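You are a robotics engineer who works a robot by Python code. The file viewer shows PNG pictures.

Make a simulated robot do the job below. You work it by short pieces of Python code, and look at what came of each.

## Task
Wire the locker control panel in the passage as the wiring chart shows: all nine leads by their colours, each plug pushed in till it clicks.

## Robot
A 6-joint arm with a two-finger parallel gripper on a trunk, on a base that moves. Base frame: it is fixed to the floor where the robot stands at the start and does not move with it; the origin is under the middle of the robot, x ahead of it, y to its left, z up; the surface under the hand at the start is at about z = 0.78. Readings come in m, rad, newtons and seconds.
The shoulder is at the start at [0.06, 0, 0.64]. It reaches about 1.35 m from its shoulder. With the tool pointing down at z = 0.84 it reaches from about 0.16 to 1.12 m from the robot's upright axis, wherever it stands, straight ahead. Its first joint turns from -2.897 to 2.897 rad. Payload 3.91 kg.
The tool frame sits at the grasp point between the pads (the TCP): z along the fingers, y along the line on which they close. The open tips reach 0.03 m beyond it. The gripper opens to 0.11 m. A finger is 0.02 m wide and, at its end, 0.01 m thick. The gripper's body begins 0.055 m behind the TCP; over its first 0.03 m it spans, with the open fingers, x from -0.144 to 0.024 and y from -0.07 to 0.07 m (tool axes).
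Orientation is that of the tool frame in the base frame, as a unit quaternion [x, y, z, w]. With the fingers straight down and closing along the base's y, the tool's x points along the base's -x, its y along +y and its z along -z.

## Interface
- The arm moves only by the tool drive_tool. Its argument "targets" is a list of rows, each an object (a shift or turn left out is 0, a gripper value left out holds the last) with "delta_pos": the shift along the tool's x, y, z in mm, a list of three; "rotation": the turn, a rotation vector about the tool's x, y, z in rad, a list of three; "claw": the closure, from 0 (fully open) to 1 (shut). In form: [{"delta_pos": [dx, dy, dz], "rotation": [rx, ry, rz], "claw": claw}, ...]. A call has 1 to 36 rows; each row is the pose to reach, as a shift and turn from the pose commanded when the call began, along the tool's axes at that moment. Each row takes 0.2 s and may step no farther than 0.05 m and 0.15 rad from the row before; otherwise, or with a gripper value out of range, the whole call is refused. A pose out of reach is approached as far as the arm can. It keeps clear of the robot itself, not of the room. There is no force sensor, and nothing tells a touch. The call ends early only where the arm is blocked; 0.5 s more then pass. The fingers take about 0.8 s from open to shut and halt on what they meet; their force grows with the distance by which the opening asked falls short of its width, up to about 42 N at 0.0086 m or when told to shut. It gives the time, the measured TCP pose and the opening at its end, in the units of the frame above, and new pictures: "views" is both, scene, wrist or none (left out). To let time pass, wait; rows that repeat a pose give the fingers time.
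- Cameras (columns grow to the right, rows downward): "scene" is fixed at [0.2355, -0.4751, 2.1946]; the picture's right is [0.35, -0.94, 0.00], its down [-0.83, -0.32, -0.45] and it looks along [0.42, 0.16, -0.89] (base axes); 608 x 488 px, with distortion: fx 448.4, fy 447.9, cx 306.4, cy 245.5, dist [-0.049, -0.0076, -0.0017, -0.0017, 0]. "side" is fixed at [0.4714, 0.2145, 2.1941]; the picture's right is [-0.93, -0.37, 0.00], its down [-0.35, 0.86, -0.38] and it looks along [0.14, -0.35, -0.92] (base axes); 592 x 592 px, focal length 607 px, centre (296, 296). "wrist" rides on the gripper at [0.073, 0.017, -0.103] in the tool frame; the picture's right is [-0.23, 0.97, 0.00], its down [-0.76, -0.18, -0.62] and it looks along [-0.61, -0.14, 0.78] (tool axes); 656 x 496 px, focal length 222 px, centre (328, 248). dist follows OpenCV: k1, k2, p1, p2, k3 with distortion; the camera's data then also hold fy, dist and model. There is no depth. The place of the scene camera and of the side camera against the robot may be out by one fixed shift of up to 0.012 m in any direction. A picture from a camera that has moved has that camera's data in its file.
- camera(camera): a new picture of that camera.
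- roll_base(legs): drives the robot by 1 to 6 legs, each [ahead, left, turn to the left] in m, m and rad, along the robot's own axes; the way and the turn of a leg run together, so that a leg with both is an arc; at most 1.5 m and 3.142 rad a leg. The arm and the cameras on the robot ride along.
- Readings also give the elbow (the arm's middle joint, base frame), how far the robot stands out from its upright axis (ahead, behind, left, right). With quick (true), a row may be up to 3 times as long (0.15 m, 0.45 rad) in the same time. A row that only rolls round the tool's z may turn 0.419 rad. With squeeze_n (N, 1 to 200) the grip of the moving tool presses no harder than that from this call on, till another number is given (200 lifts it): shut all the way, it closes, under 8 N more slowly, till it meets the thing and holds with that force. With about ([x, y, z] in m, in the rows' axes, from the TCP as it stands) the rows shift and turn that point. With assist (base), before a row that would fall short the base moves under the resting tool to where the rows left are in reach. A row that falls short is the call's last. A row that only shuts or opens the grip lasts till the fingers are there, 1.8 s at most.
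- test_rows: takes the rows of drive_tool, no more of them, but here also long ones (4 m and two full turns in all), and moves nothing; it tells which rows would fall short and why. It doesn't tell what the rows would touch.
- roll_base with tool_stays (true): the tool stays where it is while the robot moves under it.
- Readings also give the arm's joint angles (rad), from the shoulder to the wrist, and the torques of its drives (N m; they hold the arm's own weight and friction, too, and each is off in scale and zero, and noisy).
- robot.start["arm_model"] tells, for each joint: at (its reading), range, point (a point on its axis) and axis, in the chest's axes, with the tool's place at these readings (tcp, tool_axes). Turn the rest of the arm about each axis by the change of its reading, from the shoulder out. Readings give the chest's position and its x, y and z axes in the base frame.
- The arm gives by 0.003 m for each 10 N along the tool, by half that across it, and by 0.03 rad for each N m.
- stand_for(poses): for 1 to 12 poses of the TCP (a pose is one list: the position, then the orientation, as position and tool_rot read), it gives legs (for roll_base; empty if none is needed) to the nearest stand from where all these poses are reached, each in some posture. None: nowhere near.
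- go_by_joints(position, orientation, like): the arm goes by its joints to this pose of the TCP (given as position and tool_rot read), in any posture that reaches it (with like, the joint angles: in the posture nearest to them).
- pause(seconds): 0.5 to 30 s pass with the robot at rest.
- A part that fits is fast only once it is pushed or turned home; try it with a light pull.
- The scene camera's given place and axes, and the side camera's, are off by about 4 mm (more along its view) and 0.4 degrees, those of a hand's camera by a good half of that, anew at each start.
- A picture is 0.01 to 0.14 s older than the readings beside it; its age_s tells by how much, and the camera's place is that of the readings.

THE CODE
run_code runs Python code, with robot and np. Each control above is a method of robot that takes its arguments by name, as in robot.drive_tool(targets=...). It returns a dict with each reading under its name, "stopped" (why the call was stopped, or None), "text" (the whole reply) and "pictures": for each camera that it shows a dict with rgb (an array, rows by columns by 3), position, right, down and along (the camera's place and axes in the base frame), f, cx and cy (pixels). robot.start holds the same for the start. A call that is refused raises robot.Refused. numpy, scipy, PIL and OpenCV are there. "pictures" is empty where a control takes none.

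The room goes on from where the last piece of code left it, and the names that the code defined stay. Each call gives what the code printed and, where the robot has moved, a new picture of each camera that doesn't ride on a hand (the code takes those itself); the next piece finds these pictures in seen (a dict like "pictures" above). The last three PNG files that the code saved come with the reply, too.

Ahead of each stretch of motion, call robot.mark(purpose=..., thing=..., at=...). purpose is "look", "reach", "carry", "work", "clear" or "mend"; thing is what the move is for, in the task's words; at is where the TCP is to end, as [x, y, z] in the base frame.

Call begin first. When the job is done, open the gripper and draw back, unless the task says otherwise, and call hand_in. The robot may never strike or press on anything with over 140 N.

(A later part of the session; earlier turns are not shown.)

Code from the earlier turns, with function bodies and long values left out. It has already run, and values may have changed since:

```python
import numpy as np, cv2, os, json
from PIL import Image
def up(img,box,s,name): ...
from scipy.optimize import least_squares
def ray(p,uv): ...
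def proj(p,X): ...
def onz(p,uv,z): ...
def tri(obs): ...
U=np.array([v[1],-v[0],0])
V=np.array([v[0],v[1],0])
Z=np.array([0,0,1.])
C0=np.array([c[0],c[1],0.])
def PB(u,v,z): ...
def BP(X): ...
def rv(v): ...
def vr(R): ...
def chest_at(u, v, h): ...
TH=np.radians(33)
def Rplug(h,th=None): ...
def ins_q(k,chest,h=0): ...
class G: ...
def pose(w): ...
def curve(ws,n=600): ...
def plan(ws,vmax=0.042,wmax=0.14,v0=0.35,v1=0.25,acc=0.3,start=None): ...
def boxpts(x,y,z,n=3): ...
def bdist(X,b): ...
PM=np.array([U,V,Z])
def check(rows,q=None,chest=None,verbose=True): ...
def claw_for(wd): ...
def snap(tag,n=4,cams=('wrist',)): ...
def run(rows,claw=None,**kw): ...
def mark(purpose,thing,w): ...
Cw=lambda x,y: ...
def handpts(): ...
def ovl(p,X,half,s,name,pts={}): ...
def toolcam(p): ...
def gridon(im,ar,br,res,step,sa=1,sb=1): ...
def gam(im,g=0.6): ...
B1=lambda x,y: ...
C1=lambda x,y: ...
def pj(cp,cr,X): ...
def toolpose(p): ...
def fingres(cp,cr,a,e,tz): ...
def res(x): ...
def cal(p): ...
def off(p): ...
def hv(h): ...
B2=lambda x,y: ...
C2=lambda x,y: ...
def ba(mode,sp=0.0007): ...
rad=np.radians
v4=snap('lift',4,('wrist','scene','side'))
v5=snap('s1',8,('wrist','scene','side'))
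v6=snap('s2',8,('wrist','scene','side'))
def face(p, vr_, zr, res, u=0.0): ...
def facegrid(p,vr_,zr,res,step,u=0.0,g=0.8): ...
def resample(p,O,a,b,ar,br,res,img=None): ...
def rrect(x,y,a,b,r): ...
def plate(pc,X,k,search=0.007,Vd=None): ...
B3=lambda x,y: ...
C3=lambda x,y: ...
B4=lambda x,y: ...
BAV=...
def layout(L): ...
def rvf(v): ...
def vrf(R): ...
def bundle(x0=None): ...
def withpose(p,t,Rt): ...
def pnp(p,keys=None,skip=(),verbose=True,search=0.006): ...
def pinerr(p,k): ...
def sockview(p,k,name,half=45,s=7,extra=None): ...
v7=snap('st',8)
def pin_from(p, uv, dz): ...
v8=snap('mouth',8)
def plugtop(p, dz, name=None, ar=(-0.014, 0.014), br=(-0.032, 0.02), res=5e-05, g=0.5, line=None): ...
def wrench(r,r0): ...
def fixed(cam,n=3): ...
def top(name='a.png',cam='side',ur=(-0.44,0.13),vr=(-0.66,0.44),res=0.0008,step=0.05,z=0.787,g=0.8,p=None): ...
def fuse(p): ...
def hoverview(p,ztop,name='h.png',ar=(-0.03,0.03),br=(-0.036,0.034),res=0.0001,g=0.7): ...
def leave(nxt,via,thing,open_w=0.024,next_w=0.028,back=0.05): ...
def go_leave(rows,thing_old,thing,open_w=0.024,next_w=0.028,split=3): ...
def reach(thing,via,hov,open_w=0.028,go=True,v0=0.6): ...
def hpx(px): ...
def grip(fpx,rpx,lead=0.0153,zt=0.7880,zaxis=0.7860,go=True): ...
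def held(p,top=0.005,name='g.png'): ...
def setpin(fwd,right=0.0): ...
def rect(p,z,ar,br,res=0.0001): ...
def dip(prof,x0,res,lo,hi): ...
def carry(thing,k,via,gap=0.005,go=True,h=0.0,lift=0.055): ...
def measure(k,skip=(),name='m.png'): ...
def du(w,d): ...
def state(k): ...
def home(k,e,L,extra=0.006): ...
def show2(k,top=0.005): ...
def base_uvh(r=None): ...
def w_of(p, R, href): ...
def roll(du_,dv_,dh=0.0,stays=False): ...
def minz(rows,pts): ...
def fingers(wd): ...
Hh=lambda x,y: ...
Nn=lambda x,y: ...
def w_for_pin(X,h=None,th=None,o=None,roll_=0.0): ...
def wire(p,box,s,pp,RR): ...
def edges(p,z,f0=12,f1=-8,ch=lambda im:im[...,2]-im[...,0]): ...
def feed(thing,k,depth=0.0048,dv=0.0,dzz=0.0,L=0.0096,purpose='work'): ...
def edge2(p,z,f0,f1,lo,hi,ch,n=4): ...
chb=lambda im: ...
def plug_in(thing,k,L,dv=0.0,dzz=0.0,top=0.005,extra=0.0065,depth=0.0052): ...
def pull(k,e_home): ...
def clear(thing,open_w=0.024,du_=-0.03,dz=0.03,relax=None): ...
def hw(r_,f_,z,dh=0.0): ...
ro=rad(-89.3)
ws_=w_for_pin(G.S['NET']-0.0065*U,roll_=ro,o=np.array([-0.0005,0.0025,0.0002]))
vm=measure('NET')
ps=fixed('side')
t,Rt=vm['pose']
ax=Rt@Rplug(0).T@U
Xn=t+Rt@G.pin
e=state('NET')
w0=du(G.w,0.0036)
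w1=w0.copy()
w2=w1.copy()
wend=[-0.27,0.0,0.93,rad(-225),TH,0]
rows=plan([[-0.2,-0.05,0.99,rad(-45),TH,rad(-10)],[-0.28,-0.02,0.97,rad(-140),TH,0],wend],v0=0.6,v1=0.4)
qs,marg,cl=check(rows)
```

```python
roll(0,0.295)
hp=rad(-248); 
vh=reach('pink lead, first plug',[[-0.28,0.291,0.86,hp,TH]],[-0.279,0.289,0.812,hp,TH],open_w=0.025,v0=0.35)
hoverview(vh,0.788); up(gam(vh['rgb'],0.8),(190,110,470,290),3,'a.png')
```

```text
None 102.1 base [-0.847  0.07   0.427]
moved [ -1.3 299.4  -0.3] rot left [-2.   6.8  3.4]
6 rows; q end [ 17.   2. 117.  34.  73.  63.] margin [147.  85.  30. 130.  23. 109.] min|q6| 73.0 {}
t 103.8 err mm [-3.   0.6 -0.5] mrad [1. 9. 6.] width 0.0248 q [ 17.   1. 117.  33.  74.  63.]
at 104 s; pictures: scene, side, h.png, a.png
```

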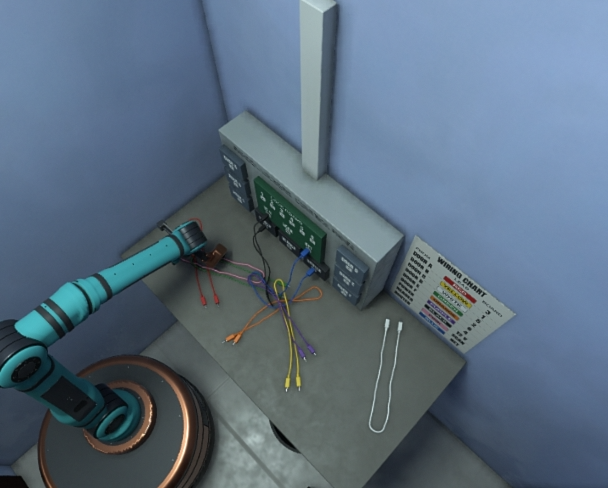

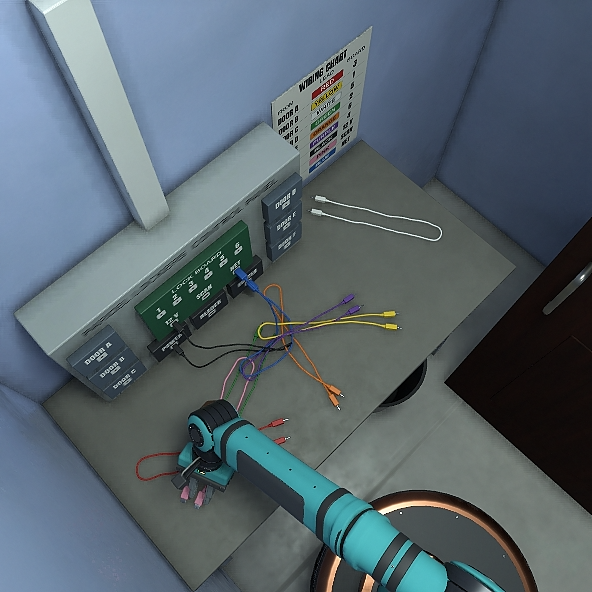

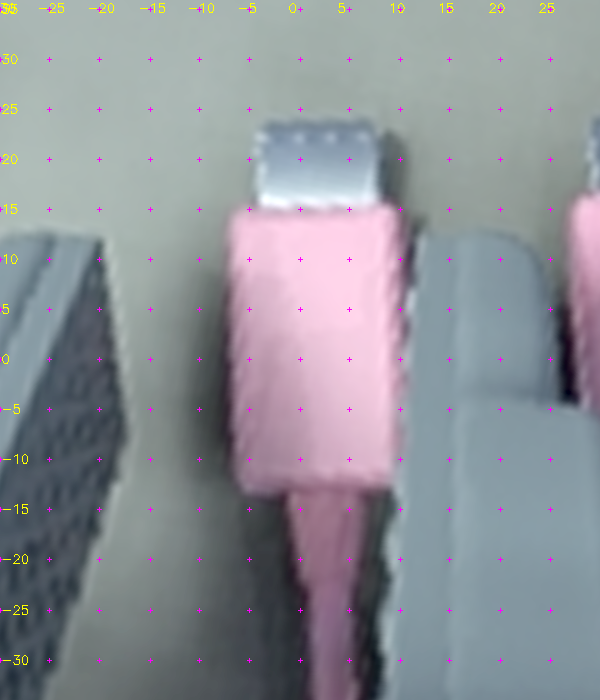

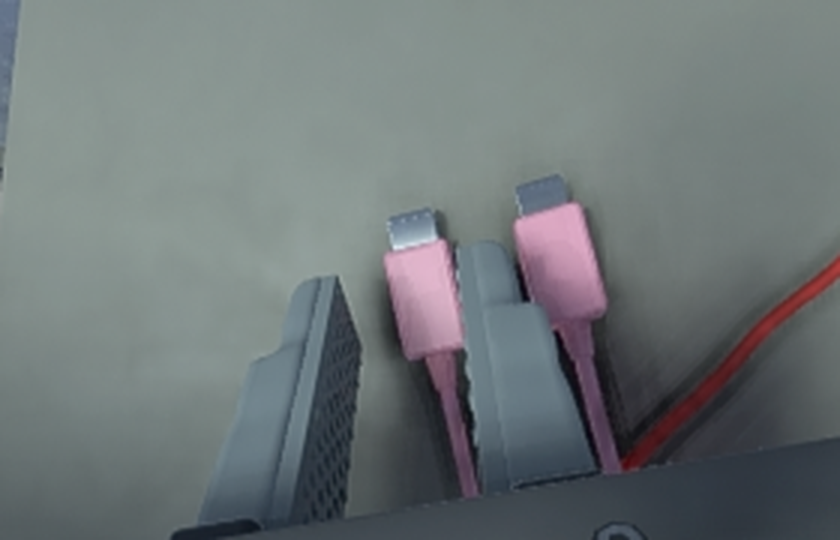

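```python
Xp=PB(-0.265,0.298,0.785); cand=[]
for i,p in enumerate(G.views):
    if p['cam']!='wrist': continue
    pc=cal(p); d=Xp-pc['position']
    if d@pc['along']<0.05: continue
    uv=proj(pc,Xp)
    if 10<uv[0]<646 and 10<uv[1]<486: print(i,p['tag'],uv.round(),np.linalg.norm(d).round(3),'from vertical',np.degrees(np.arccos(-d[2]/np.linalg.norm(d))).round()); cand.append(i)
```

```text
16 s2 [195. 416.] 0.393 from vertical 41.0
19 st [217. 431.] 0.364 from vertical 53.0
20 mouth [221. 446.] 0.379 from vertical 54.0
21 in4 [225. 447.] 0.383 from vertical 54.0
22 home [228. 451.] 0.388 from vertical 55.0
23 press [227. 452.] 0.388 from vertical 55.0
24 pull [225. 455.] 0.387 from vertical 55.0
25 pull [226. 456.] 0.386 from vertical 55.0
28 mouth [247. 383.] 0.461 from vertical 45.0
29 in [248. 384.] 0.466 from vertical 45.0
30 in [250. 387.] 0.47 from vertical 46.0
31 in [248. 391.] 0.468 from vertical 46.0
32 in [248. 392.] 0.467 from vertical 46.0
33 base [227. 354.] 0.496 from vertical 43.0
35 nose [354. 377.] 0.779 from vertical 81.0
45 regrip [156. 399.] 0.576 from vertical 56.0
46 regrip [156. 399.] 0.576 from vertical 56.0
47 regrip2 [149. 408.] 0.569 from vertical 56.0
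48 mouth [ 69. 450.] 0.538 from vertical 66.0
49 in [ 69. 456.] 0.54 from vertical 66.0
50 in [ 74. 461.] 0.545 from vertical 66.0
51 in [ 69. 463.] 0.544 from vertical 66.0
52 after [107. 404.] 0.549 from vertical 61.0
61 base [346. 222.] 0.296 from vertical 3.0
62 hover [355. 204.] 0.177 from vertical 5.0
at 104 s; pictures: none, as the robot has not moved
```

```python
G.oc[2]=0.0010
vg=grip((315,207),(318,490),zt=0.7872,zaxis=0.7845); held(vg,top=0.0045)
```

```text
plug [-0.2859  0.3043  0.788 ] heading -247.4 len 28.3
4 rows; q end [ 17.   3. 119.  34.  71.  61.] margin [147.  86.  28. 130.  42. 110.] min|q6| 71.0 {('copper', 'table'): 18}
t 105.5 err mm [-2.4  2.6  0.6] mrad [ 0. 12.  5.] width 0.0158 q [ 16.   3. 119.  34.  72.  61.]
dz -2.7 cam/read z 1.3 0.6
at 106 s; pictures: scene, side, g.png
```

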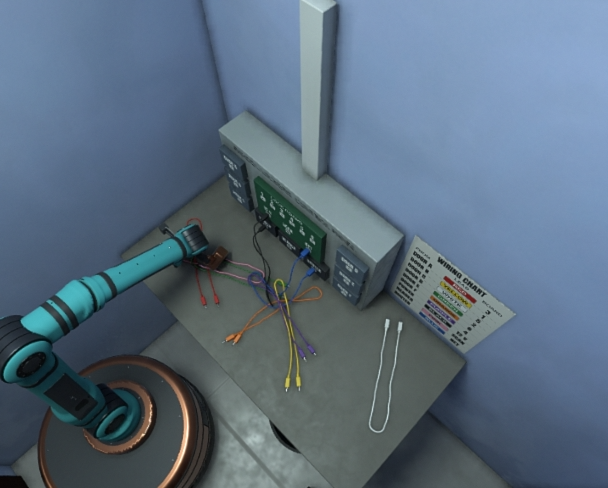

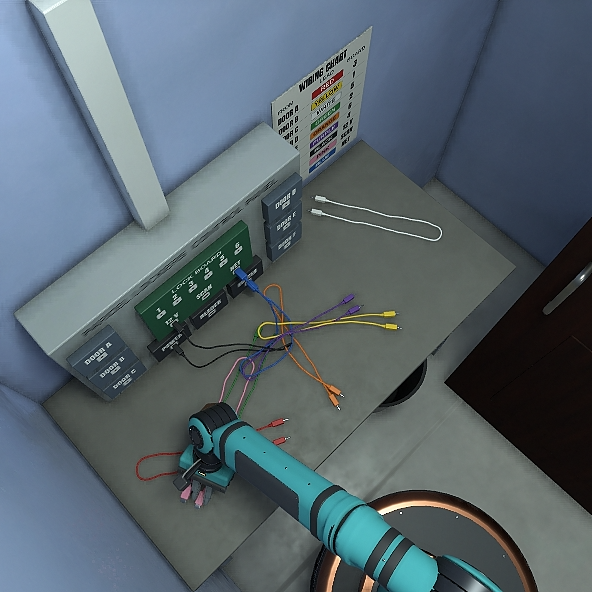

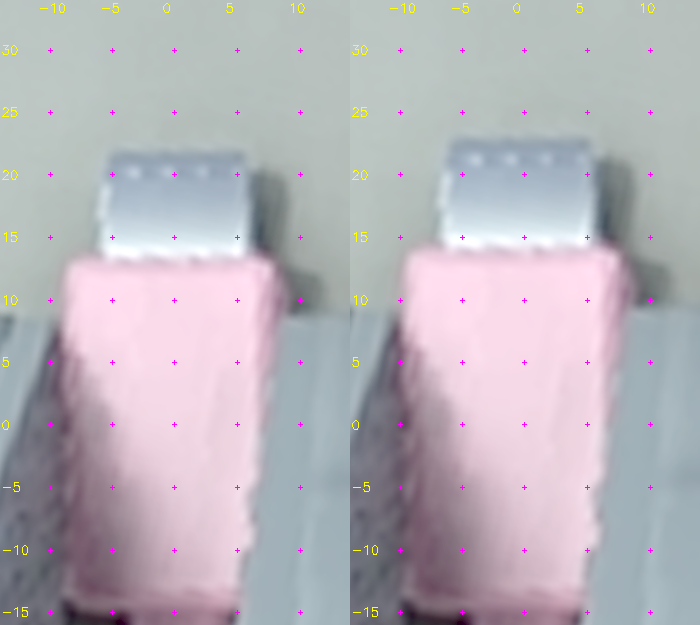

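```python
zt_grip=0.7845-G.dz; vhp=vh
w0=G.w.copy(); w0[2]+=0.05
rows=plan([w0,[-0.17,0.125,0.86,rad(-305),TH]],v1=0.5); check(rows)
mark('carry','pink lead, first plug to READER',[-0.015,-0.003,0.857,rad(-360),TH]); run(rows)
pm=snap('mid',8); pnp(pm); pc=withpose(pm,*pm['pose']); box=ovl(pc,PB(-0.249,0.306,0.785),32,14,'a.png'); print(box)
up(gam(pm['rgb'],0.8),(0,0,656,330),1.8,'b.png'); box2=ovl(withpose(vg,*vg['pose']),PB(-0.249,0.306,0.785),40,10,'c.png'); print(box2)
```

```text
10 rows; q end [ 32.  -1. 115.  36.  55. 100.] margin [132.  83.  29. 127.  43.  72.] min|q6| 55.0 {('copper', 'table'): 31}
t 108.1 err mm [-1.4  2.3  0.2] mrad [1. 5. 3.] width 0.0158 q [ 32.  -2. 115.  36.  56. 100.]
no plates
(134, 119, 198, 183)
(337, 157, 417, 237)
at 108 s; pictures: scene, side, a.png, b.png, c.png
```

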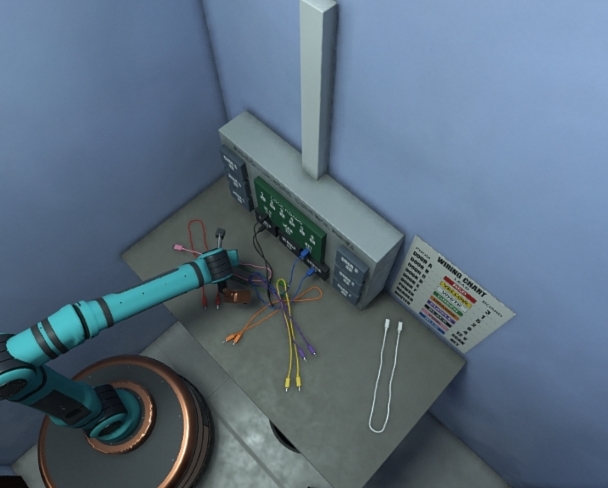

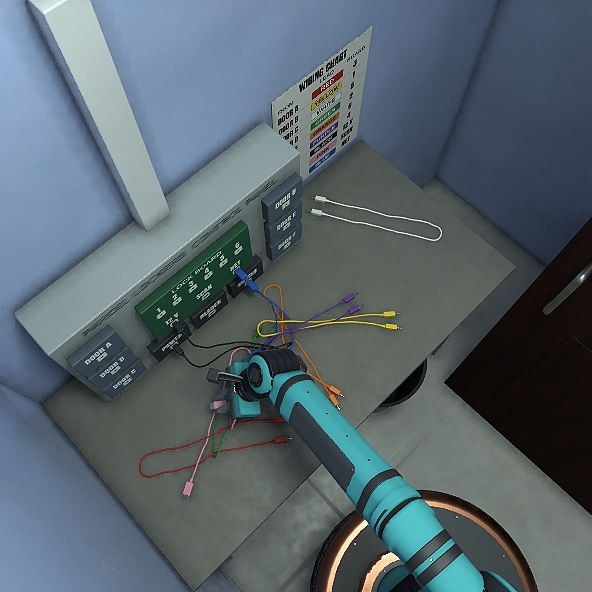

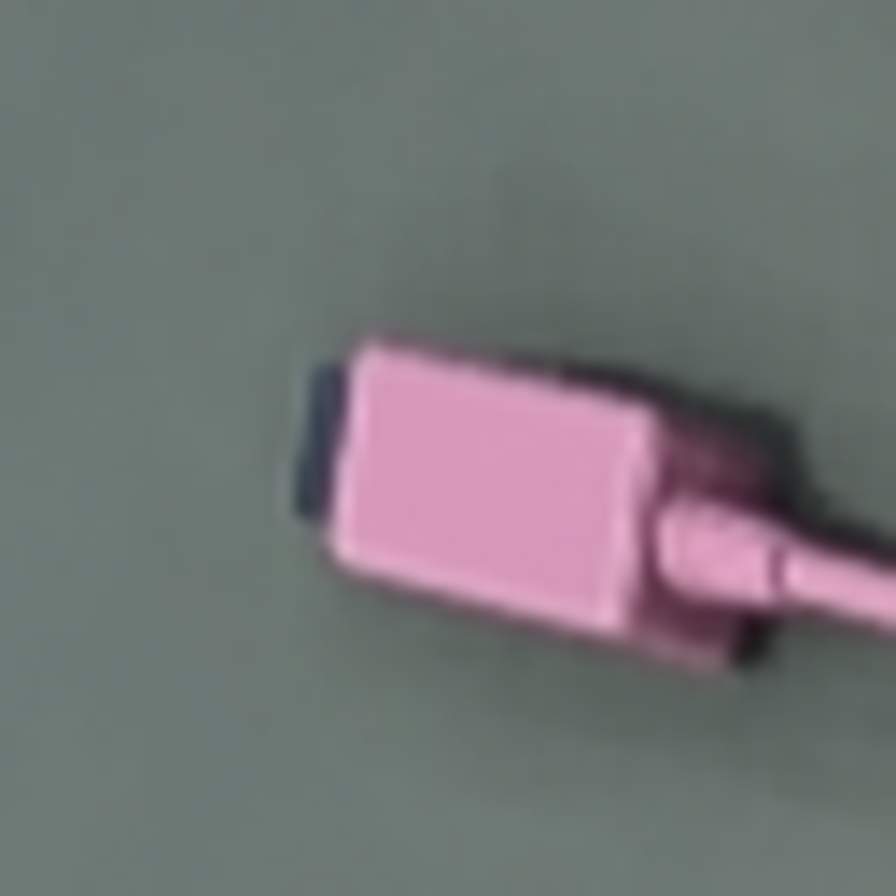

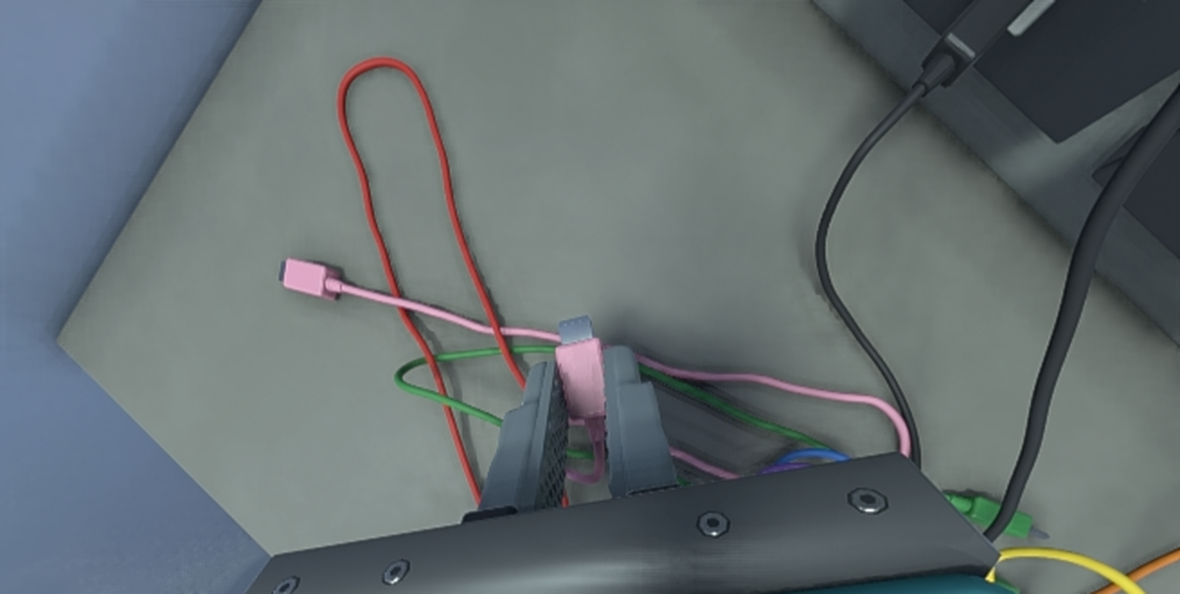

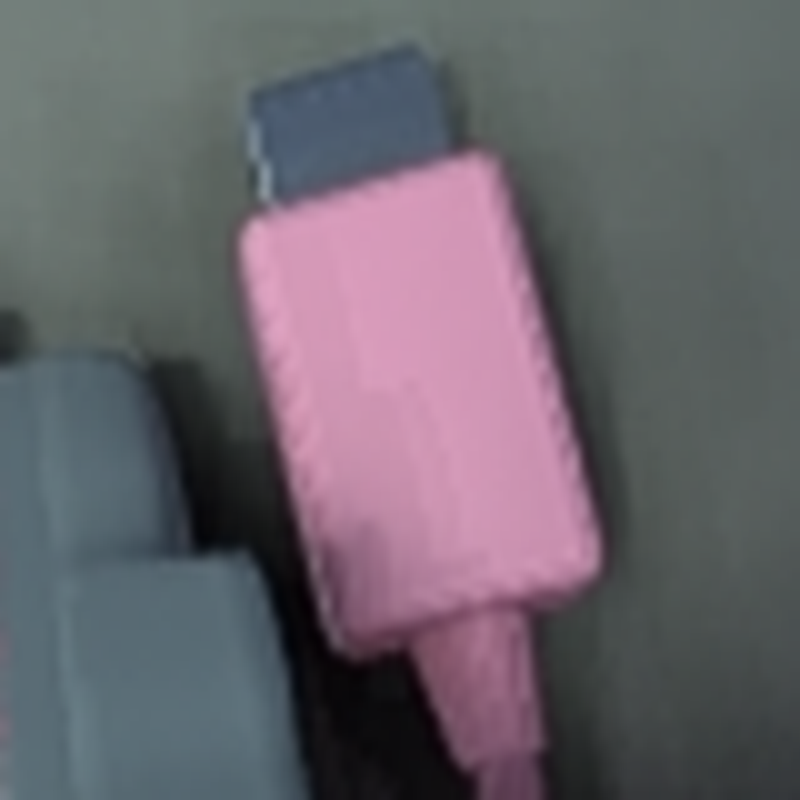

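```python
Aa=lambda x,y:(134+x/14,119+y/14); Cc=lambda x,y:(337+x/10,157+y/10); pg=withpose(vg,*vg['pose'])
for tp,bt in [((622,634),(735,670)),((656,410),(778,452))]:
    Xb=onz(pc,Aa(*bt),0.780); o_,d_=ray(pc,Aa(*tp)); s=(Xb-o_)[:2]@d_[:2]/(d_[:2]@d_[:2]); print('thick',((o_+s*d_)[2]-0.78)*1000)
for a,b in [((327,562),(238,218)),((362,335),(493,148)),((622,634),(345,662)),((656,408),(607,585)),((297,517),(248,95)),((315,365),(418,42))]:
    X,e=tri([(pc,Aa(*a)),(pg,Cc(*b))]); print(BP(X),e)
hq=rad(112); 
for z in (0.788,0.79,0.792): print(z,[round((BP(onz(pc,Aa(*a),z))-BP(onz(pc,Aa(*b),z)))@hv(hq)*1000,1) for a,b in [((345,448),(640,522)),((305,441),(345,448))]])
```

```text
thick 11.113080405451115
thick 11.821199946359883
[-0.2637  0.3155  0.7788] [2.1, 2.1]
[-0.2478  0.3226  0.7803] [1.9, 1.9]
[-0.2495  0.288   0.784 ] [1.2, 1.2]
[-0.2343  0.2961  0.7846] [1.4, 1.4]
[-0.265   0.3247  0.7735] [2.3, 2.3]
[-0.2543  0.3297  0.7748] [2.2, 2.2]
0.788 [np.float64(24.9), np.float64(3.3)]
0.79 [np.float64(24.6), np.float64(3.3)]
0.792 [np.float64(24.4), np.float64(3.3)]
at 108 s; pictures: none, as the robot has not moved
```

```python
G.dz=0.7855-zt_grip; setpin(22.8,-0.2)
ps,pq=fixed('side'),fixed('scene')
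Image.fromarray(np.hstack([np.array(Image.fromarray(gam(ps['rgb'],0.7)[300:390,165:275]).resize((880,720),Image.LANCZOS)),np.array(Image.fromarray(gam(pq['rgb'],0.7)[210:300,240:300]).resize((480,720),Image.LANCZOS))])).save('a.png')
```

```text
at 108 s; pictures: a.png
```

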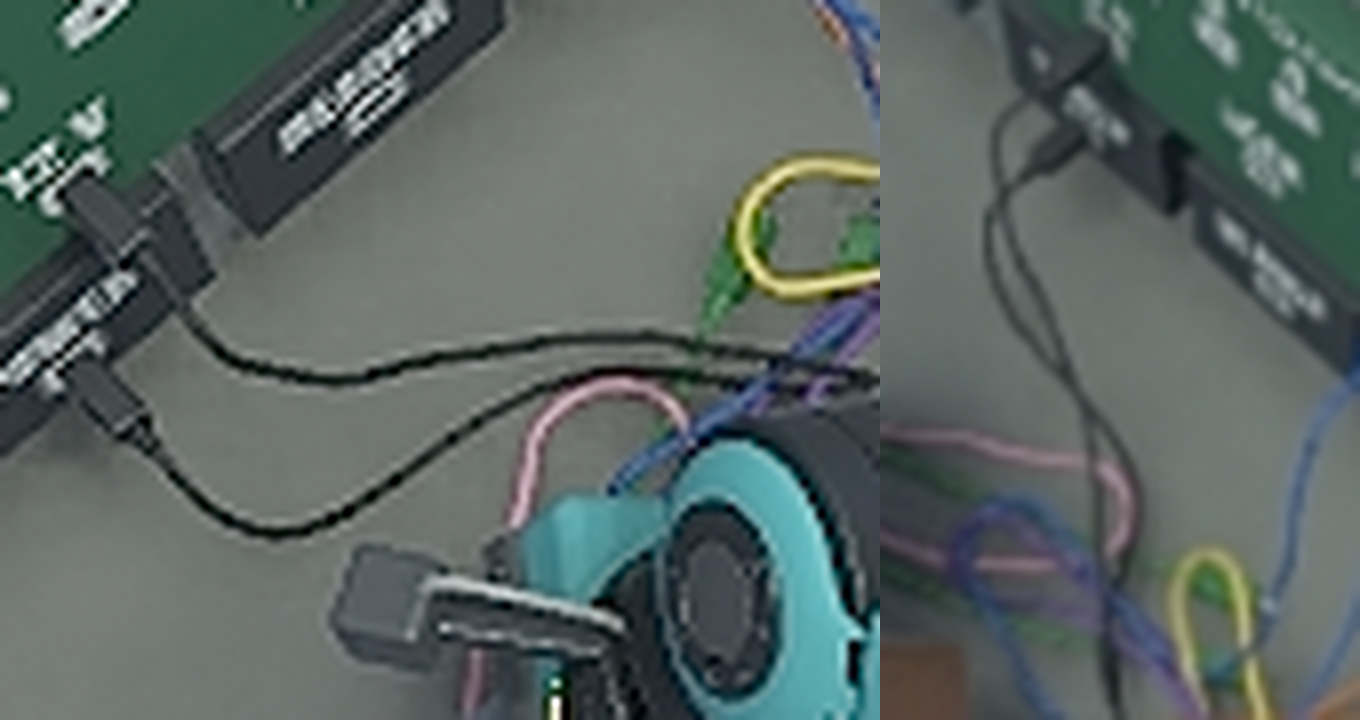

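```python
def curve3(a,b):
    b=np.array(b,float); tb=np.linspace(0,len(b)-1,200); bb=np.c_[np.interp(tb,range(len(b)),b[:,0]),np.interp(tb,range(len(b)),b[:,1])]; out=[]
    for x in a:
        c=[tri([(ps,x),(pq,y)]) for y in bb]; i=int(np.argmin([k[1][0] for k in c])); out.append(BP(c[i][0]))
    return np.array(out)
cb=curve3([(165+x/8,300+y/8) for x,y in [(185,315),(240,365),(330,380),(420,362),(520,346),(620,337),(720,345),(820,365)]],[(240+(x-880)/8,210+y/8) for x,y in [(1030,95),(997,135),(1000,210),(1040,300),(1075,390),(1095,470),(1100,560),(1108,650),(1118,720)]])
print(cb.round(3))
ws_=w_for_pin(G.S['READER']-0.006*U,h=G.L[2]-2*np.pi); w1=ws_.copy(); w1[0]-=0.025; w1[2]+=0.012; w1[1]-=0.004
rows=plan([[-0.14,0.03,0.905,rad(-340),TH],[-0.09,-0.012,0.90,rad(-360),TH],w1,ws_],v0=0.5,v1=0.12,acc=0.28); qs,marg,cl=check(rows)
def dist_to(rows,cb):
    cb=np.vstack([np.linspace(a,b,6) for a,b in zip(cb[:-1],cb[1:])]); Xw=C0+cb@PM; out=[]
    bx=[((-0.01,0.01),(-0.023,0.023),(-0.055,0.03)),((-0.026,0.024),(-0.058,0.058),(-0.12,-0.055)),((-0.144,-0.09),(0,0.085),(-0.14,-0.078)),((-0.055,-0.026),(-0.03,0.03),(-0.1,-0.055))]
    for w in rows:
        p_,R_=pose(w); X=(Xw-p_)@R_; out.append(round(min(bdist(X,b) for b in bx)*1000))
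    return out
print(dist_to(rows,cb),dist_to([du(ws_,0.015)],cb))
```

```text
[[-0.042  0.09   0.957]
 [-0.056  0.086  0.938]
 [-0.067  0.069  0.913]
 [-0.075  0.045  0.895]
 [-0.085  0.019  0.876]
 [-0.099 -0.005  0.864]
 [-0.117 -0.026  0.85 ]
 [-0.135 -0.047  0.828]]
12 rows; q end [ 33.   8. 105.   8.  35. 166.] margin [129.  81.  32. 129.  61.   6.] min|q6| 35.0 {('cam', 'panel'): 21}
[80, 80, 64, 51, 44, 42, 37, 20, 14, 21, 20, 16] [9]
at 108 s; pictures: none, as the robot has not moved
```

```python
run(rows); vm=measure('READER')
```

```text
t 112.1 err mm [-0.4  3.6 -1.5] mrad [-3.  5.  2.] width 0.0158 q [ 33.   7. 105.   8.  35. 167.]
pnp {'READER': (0.12, np.float64(10.3))} px [-0.01 -0.01] d [0.6 0.3 0.2] [ 0.1 -0.2  0.1] true-cmd [-0.5  3.8 -0.5] [-1.9  7.4  5.7]
pin - socket (u,v,z) mm [-5.41  2.74 -1.8 ] tool turn mrad [-1.9  7.4  5.7]
face at 28.21
at 112 s; pictures: scene, side, m.png
```

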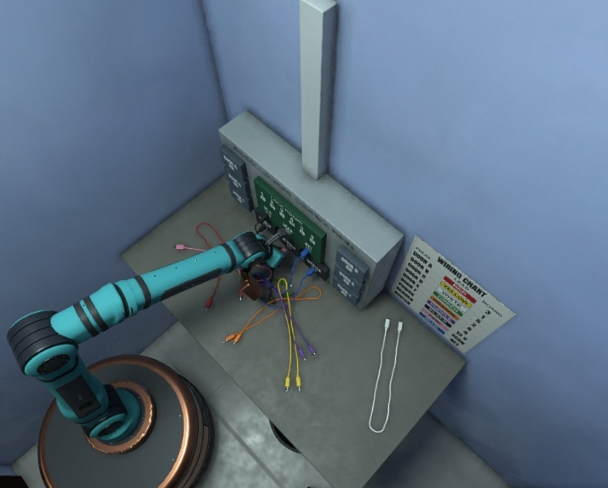

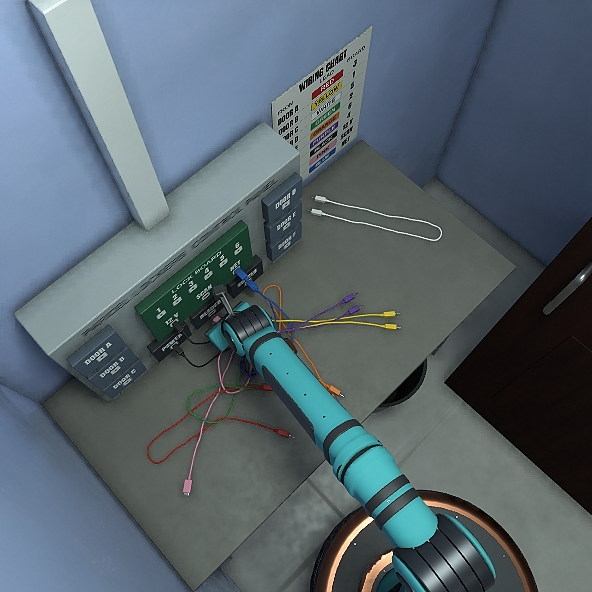

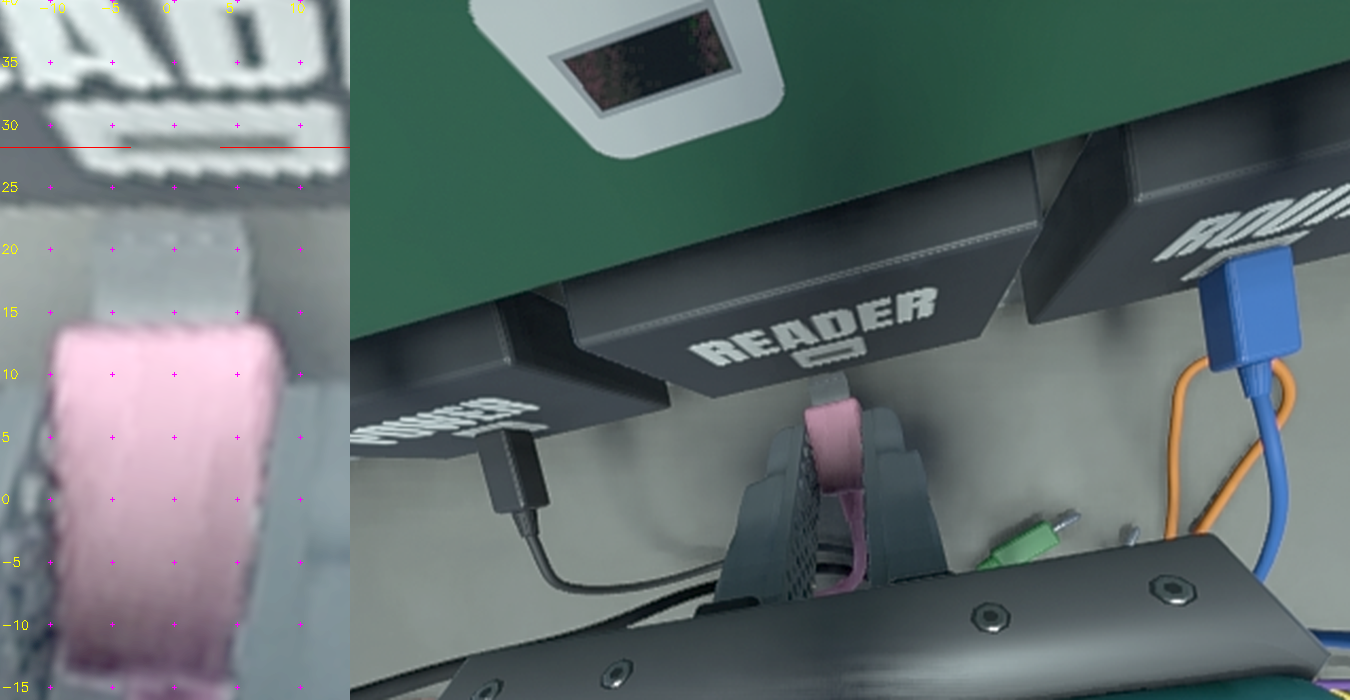

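```python
for b in BAV: b['p']['pose']=b['pose']
REF=[v4['wrist'],v5['wrist'],v6['wrist'],v7]+[p for p in G.views if p['tag'] in('mouth','after') and len(p.get('obs',{}))>=3 and p is not v8]
def landmarks():
    LM={}
    for k,X in G.S.items():
        if k in '123456' and len(k)==1: LM[k+'t']=(X+0.0215*Z,0.010,0.0105)
        elif k in('12V','NET','SCAN'): LM[k+'t']=(X+0.024*Z,0.024,0.012)
        else:
            for s,n in ((1,'l'),(-1,'r')): LM[k+n]=(X+0.024*Z+s*0.017*V,0.017,0.012)
    return LM
LM=landmarks()
def visible(pc,X,a,b):
    cs=np.array([X+i*a*V+j*b*Z for i in(-1,1) for j in(-1,1)])
    if ((cs-pc['position'])@pc['along']).min()<0.012: return 0
    uv=proj(pc,cs)
    if uv.min()<1 or uv[:,0].max()>655: return 0
    for u_,v_ in uv:
        if v_>322 or (105<u_<560 and v_>250+(500-u_)*0.165): return 0
    cen=uv.mean(0)
    if 255<cen[0]<385 and uv[:,1].max()>172: return 0
    return min(np.linalg.norm(uv[0]-uv[1])/(2*b),np.linalg.norm(uv[0]-uv[2])/(2*a))/1000   # px per mm
def patch(pc,X,a,b,res=0.0003): return resample(pc,X,-V,-Z,(-a,a),(-b,b),res).astype(np.float32).mean(2)
def labelobs(pc,p):
    ob={}
    for n,(X,a,b) in LM.items():
        s=visible(pc,X,a,b)
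        if s<0.12: continue
        refs=sorted([(min(visible(withpose(r_,*r_['pose']),X,a,b),1.5)+(0.3 if i<4 else 0),i) for i,r_ in enumerate(REF) if r_ is not p and visible(withpose(r_,*r_['pose']),X,a,b)>0.25],reverse=True)
        for _,i in refs[:2]:
            T=patch(withpose(REF[i],*REF[i]['pose']),X,a,b); I=patch(pc,X,a+0.006,b+0.006)
            T=cv2.GaussianBlur(T,(0,0),1.5,sigmaY=max(1.5,0.45/s/0.3)); I=cv2.GaussianBlur(I,(0,0),1.5)
            cc=cv2.matchTemplate(I,T,cv2.TM_CCOEFF_NORMED); j,i_=np.unravel_index(cc.argmax(),cc.shape)
            if cc.max()<0.86 or not(0<j<cc.shape[0]-1 and 0<i_<cc.shape[1]-1): continue
            sub=lambda m,c,q:0.5*(m-q)/(m-2*c+q)
            dx=(i_+sub(cc[j,i_-1],cc[j,i_],cc[j,i_+1])-(I.shape[1]-T.shape[1])/2)*0.0003; dy=(j+sub(cc[j-1,i_],cc[j,i_],cc[j+1,i_])-(I.shape[0]-T.shape[0])/2)*0.0003
            ob[n]=(X,proj(pc,X-dx*V-dy*Z),cc.max()); break
    return ob
pnp_old=pnp
def pnp(p,keys=None,skip=(),verbose=True,search=0.006):
    t,Rt=pnp_old(p,keys,skip,False); ta,Ra=toolpose(p); t0=(ta+np.array(p['r']['position']))/2; ob=p['obs']; p['nl']=0
    for it in range(2):
        lo=labelobs(withpose(p,t,Rt),p)
        if not lo and not ob: print('no landmarks'); return t,Rt
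        XS=np.array([G.S[k] for k in ob]+[x[0] for x in lo.values()]); UV=np.array(list(ob.values())+[x[1] for x in lo.values()])
        dist=np.linalg.norm(XS-t-Rt@G.cp,axis=1); sg=np.hypot(np.r_[[0.1]*len(ob),[0.15]*len(lo)],0.00008*221/dist)[:,None]
        def f(d):
            R=rvf(d[3:])@Ra; tt=t0+d[:3]
            return np.r_[d[:3]/0.001,d[3:]/0.003,((pj(tt+R@G.cp,G.cr@R.T,XS)-UV)/sg).ravel()]
        s=least_squares(f,np.zeros(6),x_scale=1e-3,loss='soft_l1'); t=t0+s.x[:3]; Rt=rv(s.x[3:])@Ra
    p['pose']=(t,Rt); p['nl']=len(lo); cov=np.linalg.inv(s.jac.T@s.jac); r_=Rt@G.pin; J=PM@np.c_[np.eye(3),np.array([np.cross(a,r_) for a in np.eye(3)]).T]
    if verbose: print('pnp',list(ob),list(lo),'max res',np.abs(s.fun[6:]).max().round(1),'sd',(np.sqrt(np.diag(J@cov@J.T))*1000).round(2),'true-cmd',(PM@(t-p['cmd'][0])*1000).round(1),(PM@vr(Rt@p['cmd'][1].T)*1000).round(1))
    return t,Rt
pnp(vm); G.e=pinerr(vm,'READER')
```

```text
pnp ['READER'] ['POWERl', 'POWERr', 'READERr', 'ROUTERl'] max res 1.0 sd [0.08 0.08 0.09] true-cmd [-0.3  3.9 -1.6] [-1.1  6.8  5.3]
pin - socket (u,v,z) mm [-5.17  2.79 -2.89] tool turn mrad [-1.1  6.8  5.3]
at 112 s; pictures: none, as the robot has not moved
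```

```python
ok=plug_in('push pink plug into READER','READER',0.0088,top=0.005,extra=0.007,depth=0.0050)
```

```text
t 113.7 err mm [-1.6  3.8 -1.6] mrad [-0. 17.  6.] width 0.0158 q [ 33.   8. 103.   8.  36. 166.]
pin - socket (u,v,z) mm [ 3.98 -0.28 -0.46] tool turn mrad [-1.1 20.3  7.3]
   force [-6.9  1.6 -4.9] ['SCAN']
t 114.8 err mm [-6.1  3.3 -0.8] mrad [ 2. 26.  7.] width 0.0158 q [ 33.   9. 102.   8.  37. 167.]
pin - socket (u,v,z) mm [ 9.27 -0.16 -0.43] tool turn mrad [ 2.3 30.   7.2]
   force [-23.7   4.8  -3.8] ['SCAN']
t 115.4 err mm [ 3.2  3.5 -1.3] mrad [ 1. 13.  6.] width 0.0158 q [ 33.   9. 103.   8.  36. 167.]
pin - socket (u,v,z) mm [ 9.48 -0.23 -0.5 ] tool turn mrad [-0.9 15.8  3.4]
   force [ 0.9  0.7 -3.5] ['SCAN']
face at 13.37
face at 13.24
holds
at 115 s; pictures: scene, side, m.png
```

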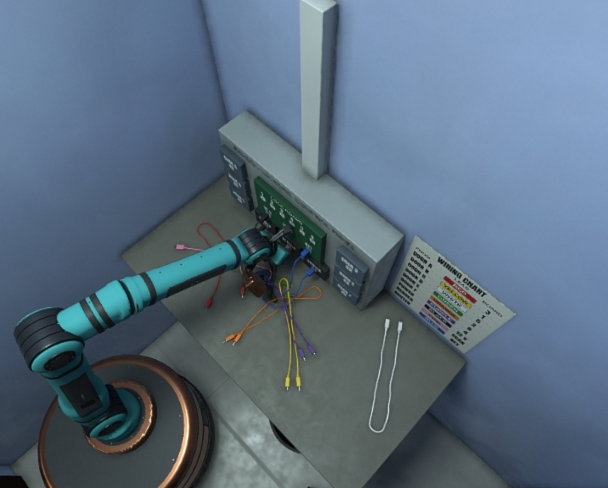

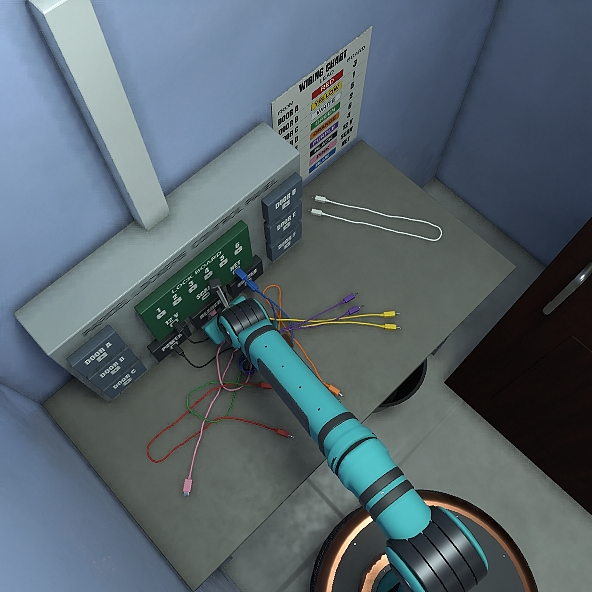

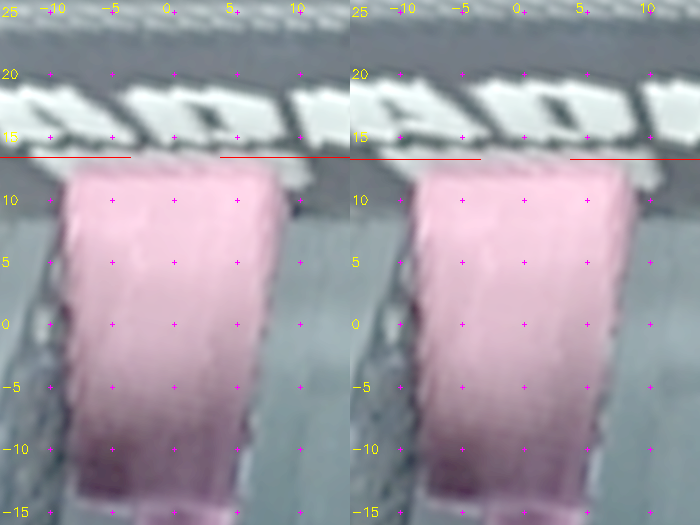

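```python
def pull(k,e_home):
    d=0.00035*(-G.F[0]+7.0); r=run([du(G.w,-d*0.6),du(G.w,-d)]); e=state(k); return e
G.done.add('READER'); clear('pink lead, plug in READER',open_w=0.027,du_=-0.025,dz=0.05,relax=0.002)
Image.fromarray(np.hstack([top(None,ur=(-0.36,-0.06),vr=(0.0,0.38),res=0.00055,step=0.02),top(None,'scene',ur=(-0.36,-0.06),vr=(0.0,0.38),res=0.00055,step=0.02)])).save('a.png')
```

```text
t 117.1 err mm [1.6 3.9 0.2] mrad [ 0. 15.  6.] width 0.0262 q [ 33.   5. 102.   7.  41. 167.]
at 117 s; pictures: scene, side, a.png
```

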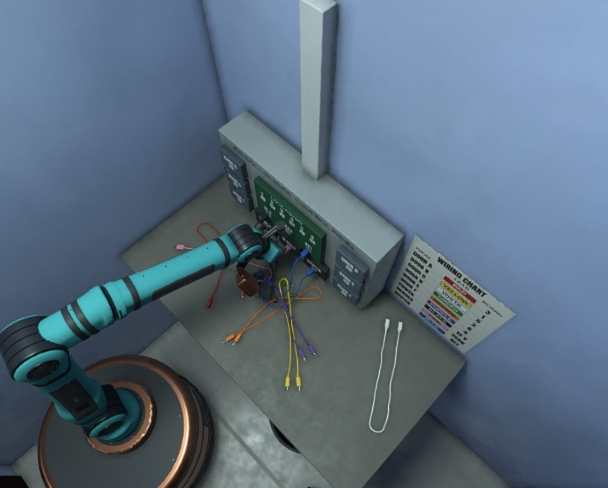

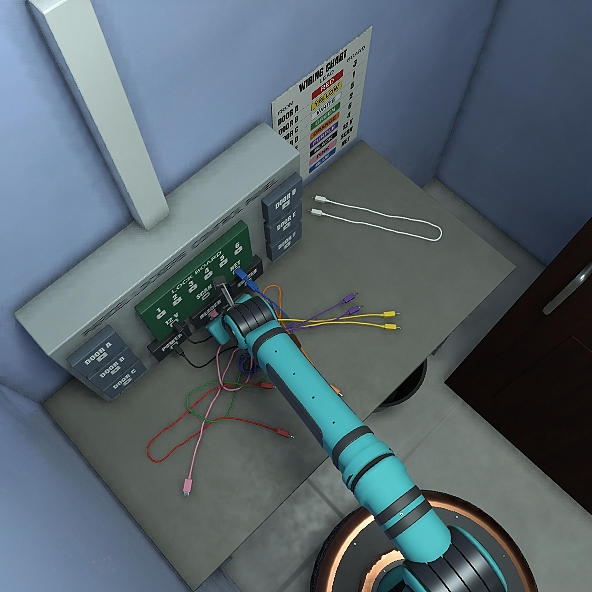

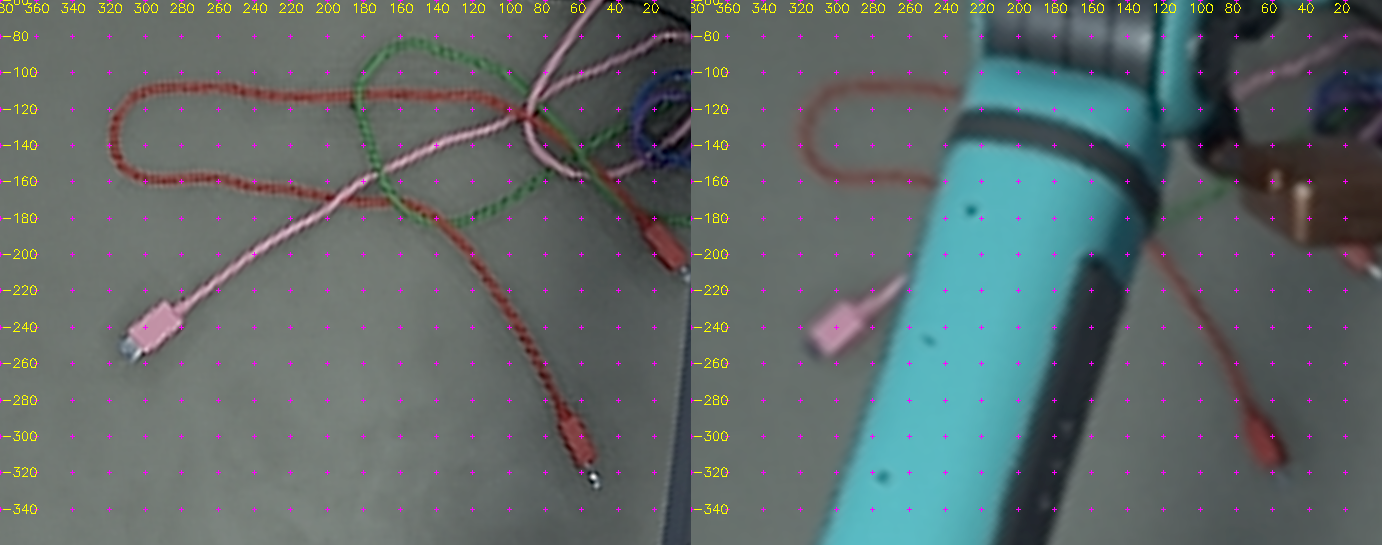

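```python
hp=rad(-231)
vh=reach('pink lead, second plug',[[-0.13,0.06,0.96,rad(-335),TH],[-0.23,0.27,0.90,rad(-240),TH],[-0.239,0.295,0.85,hp,TH]],[-0.239,0.294,0.812,hp,TH],open_w=0.030)
hoverview(vh,0.791);
```

```text
19 rows; q end [ 15.   8. 109.  29.  82.  51.] margin [130.  81.  38. 129.  29.  12.] min|q6| 41.0 {}
t 121.3 err mm [-4.1  2.7  0.6] mrad [2. 5. 4.] width 0.0297 q [ 15.   8. 109.  29.  82.  51.]
at 121 s; pictures: scene, side, h.png
```

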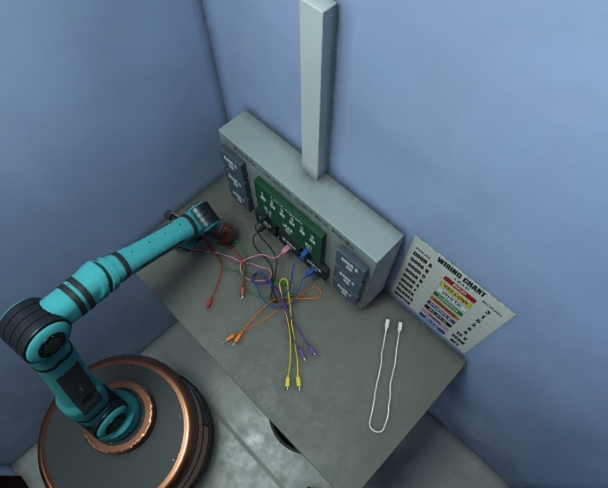

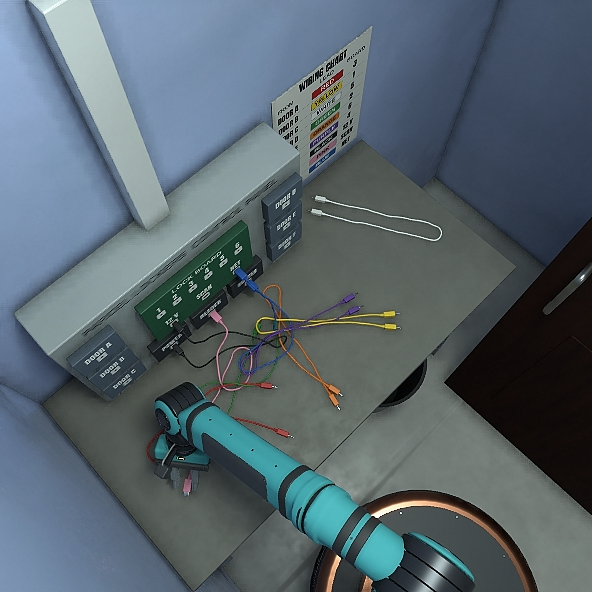

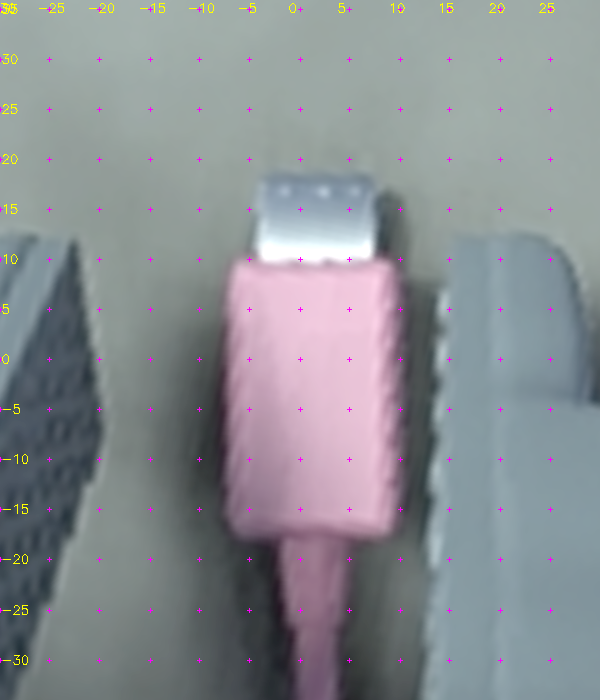

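```python
vg=grip((314,260),(310,538),zt=0.7872,zaxis=0.7855); held(vg,top=0.0055)
assert abs(G.r['width']-0.0158)<0.0008
setpin(24.5,-0.2)
vm=carry('pink lead, second plug to SCAN','SCAN',[[-0.20,0.19,0.92,rad(-280),TH],[-0.12,0.02,0.975,rad(-350),TH]],gap=0.007,h=-2*np.pi)
```

```text
plug [-0.2472  0.3043  0.791 ] heading -231.8 len 27.8
4 rows; q end [ 16.  10. 110.  29.  79.  50.] margin [148.  93.  37. 135.  34. 121.] min|q6| 79.0 {('copper', 'table'): 18}
t 123.0 err mm [-2.8  0.6  0.8] mrad [-3. -2.  4.] width 0.0155 q [ 16.   9. 111.  29.  79.  50.]
dz -2.03 cam/read z 2.4 0.8
21 rows; q end [ 33.   5.  97.   7.  45. 168.] margin [130.  80.  37. 129.  33.   4.] min|q6| 45.0 {('copper', 'table'): 33, ('cam', 'panel'): 24}
t 127.6 err mm [ 1.4  3.9 -1.7] mrad [1. 9. 8.] width 0.0158 q [ 33.   5.  96.   6.  46. 168.]
pnp ['SCAN', '2', '3', '4'] ['12Vt', 'SCANt', 'NETt'] max res 2.4 sd [0.08 0.05 0.07] true-cmd [ 2.5  2.7 -1.1] [ 1.  10.9  5.5]
pin - socket (u,v,z) mm [-3.52  1.72 -2.55] tool turn mrad [ 1.  10.9  5.5]
face at 28.02
at 128 s; pictures: scene, side, g.png, m.png
```

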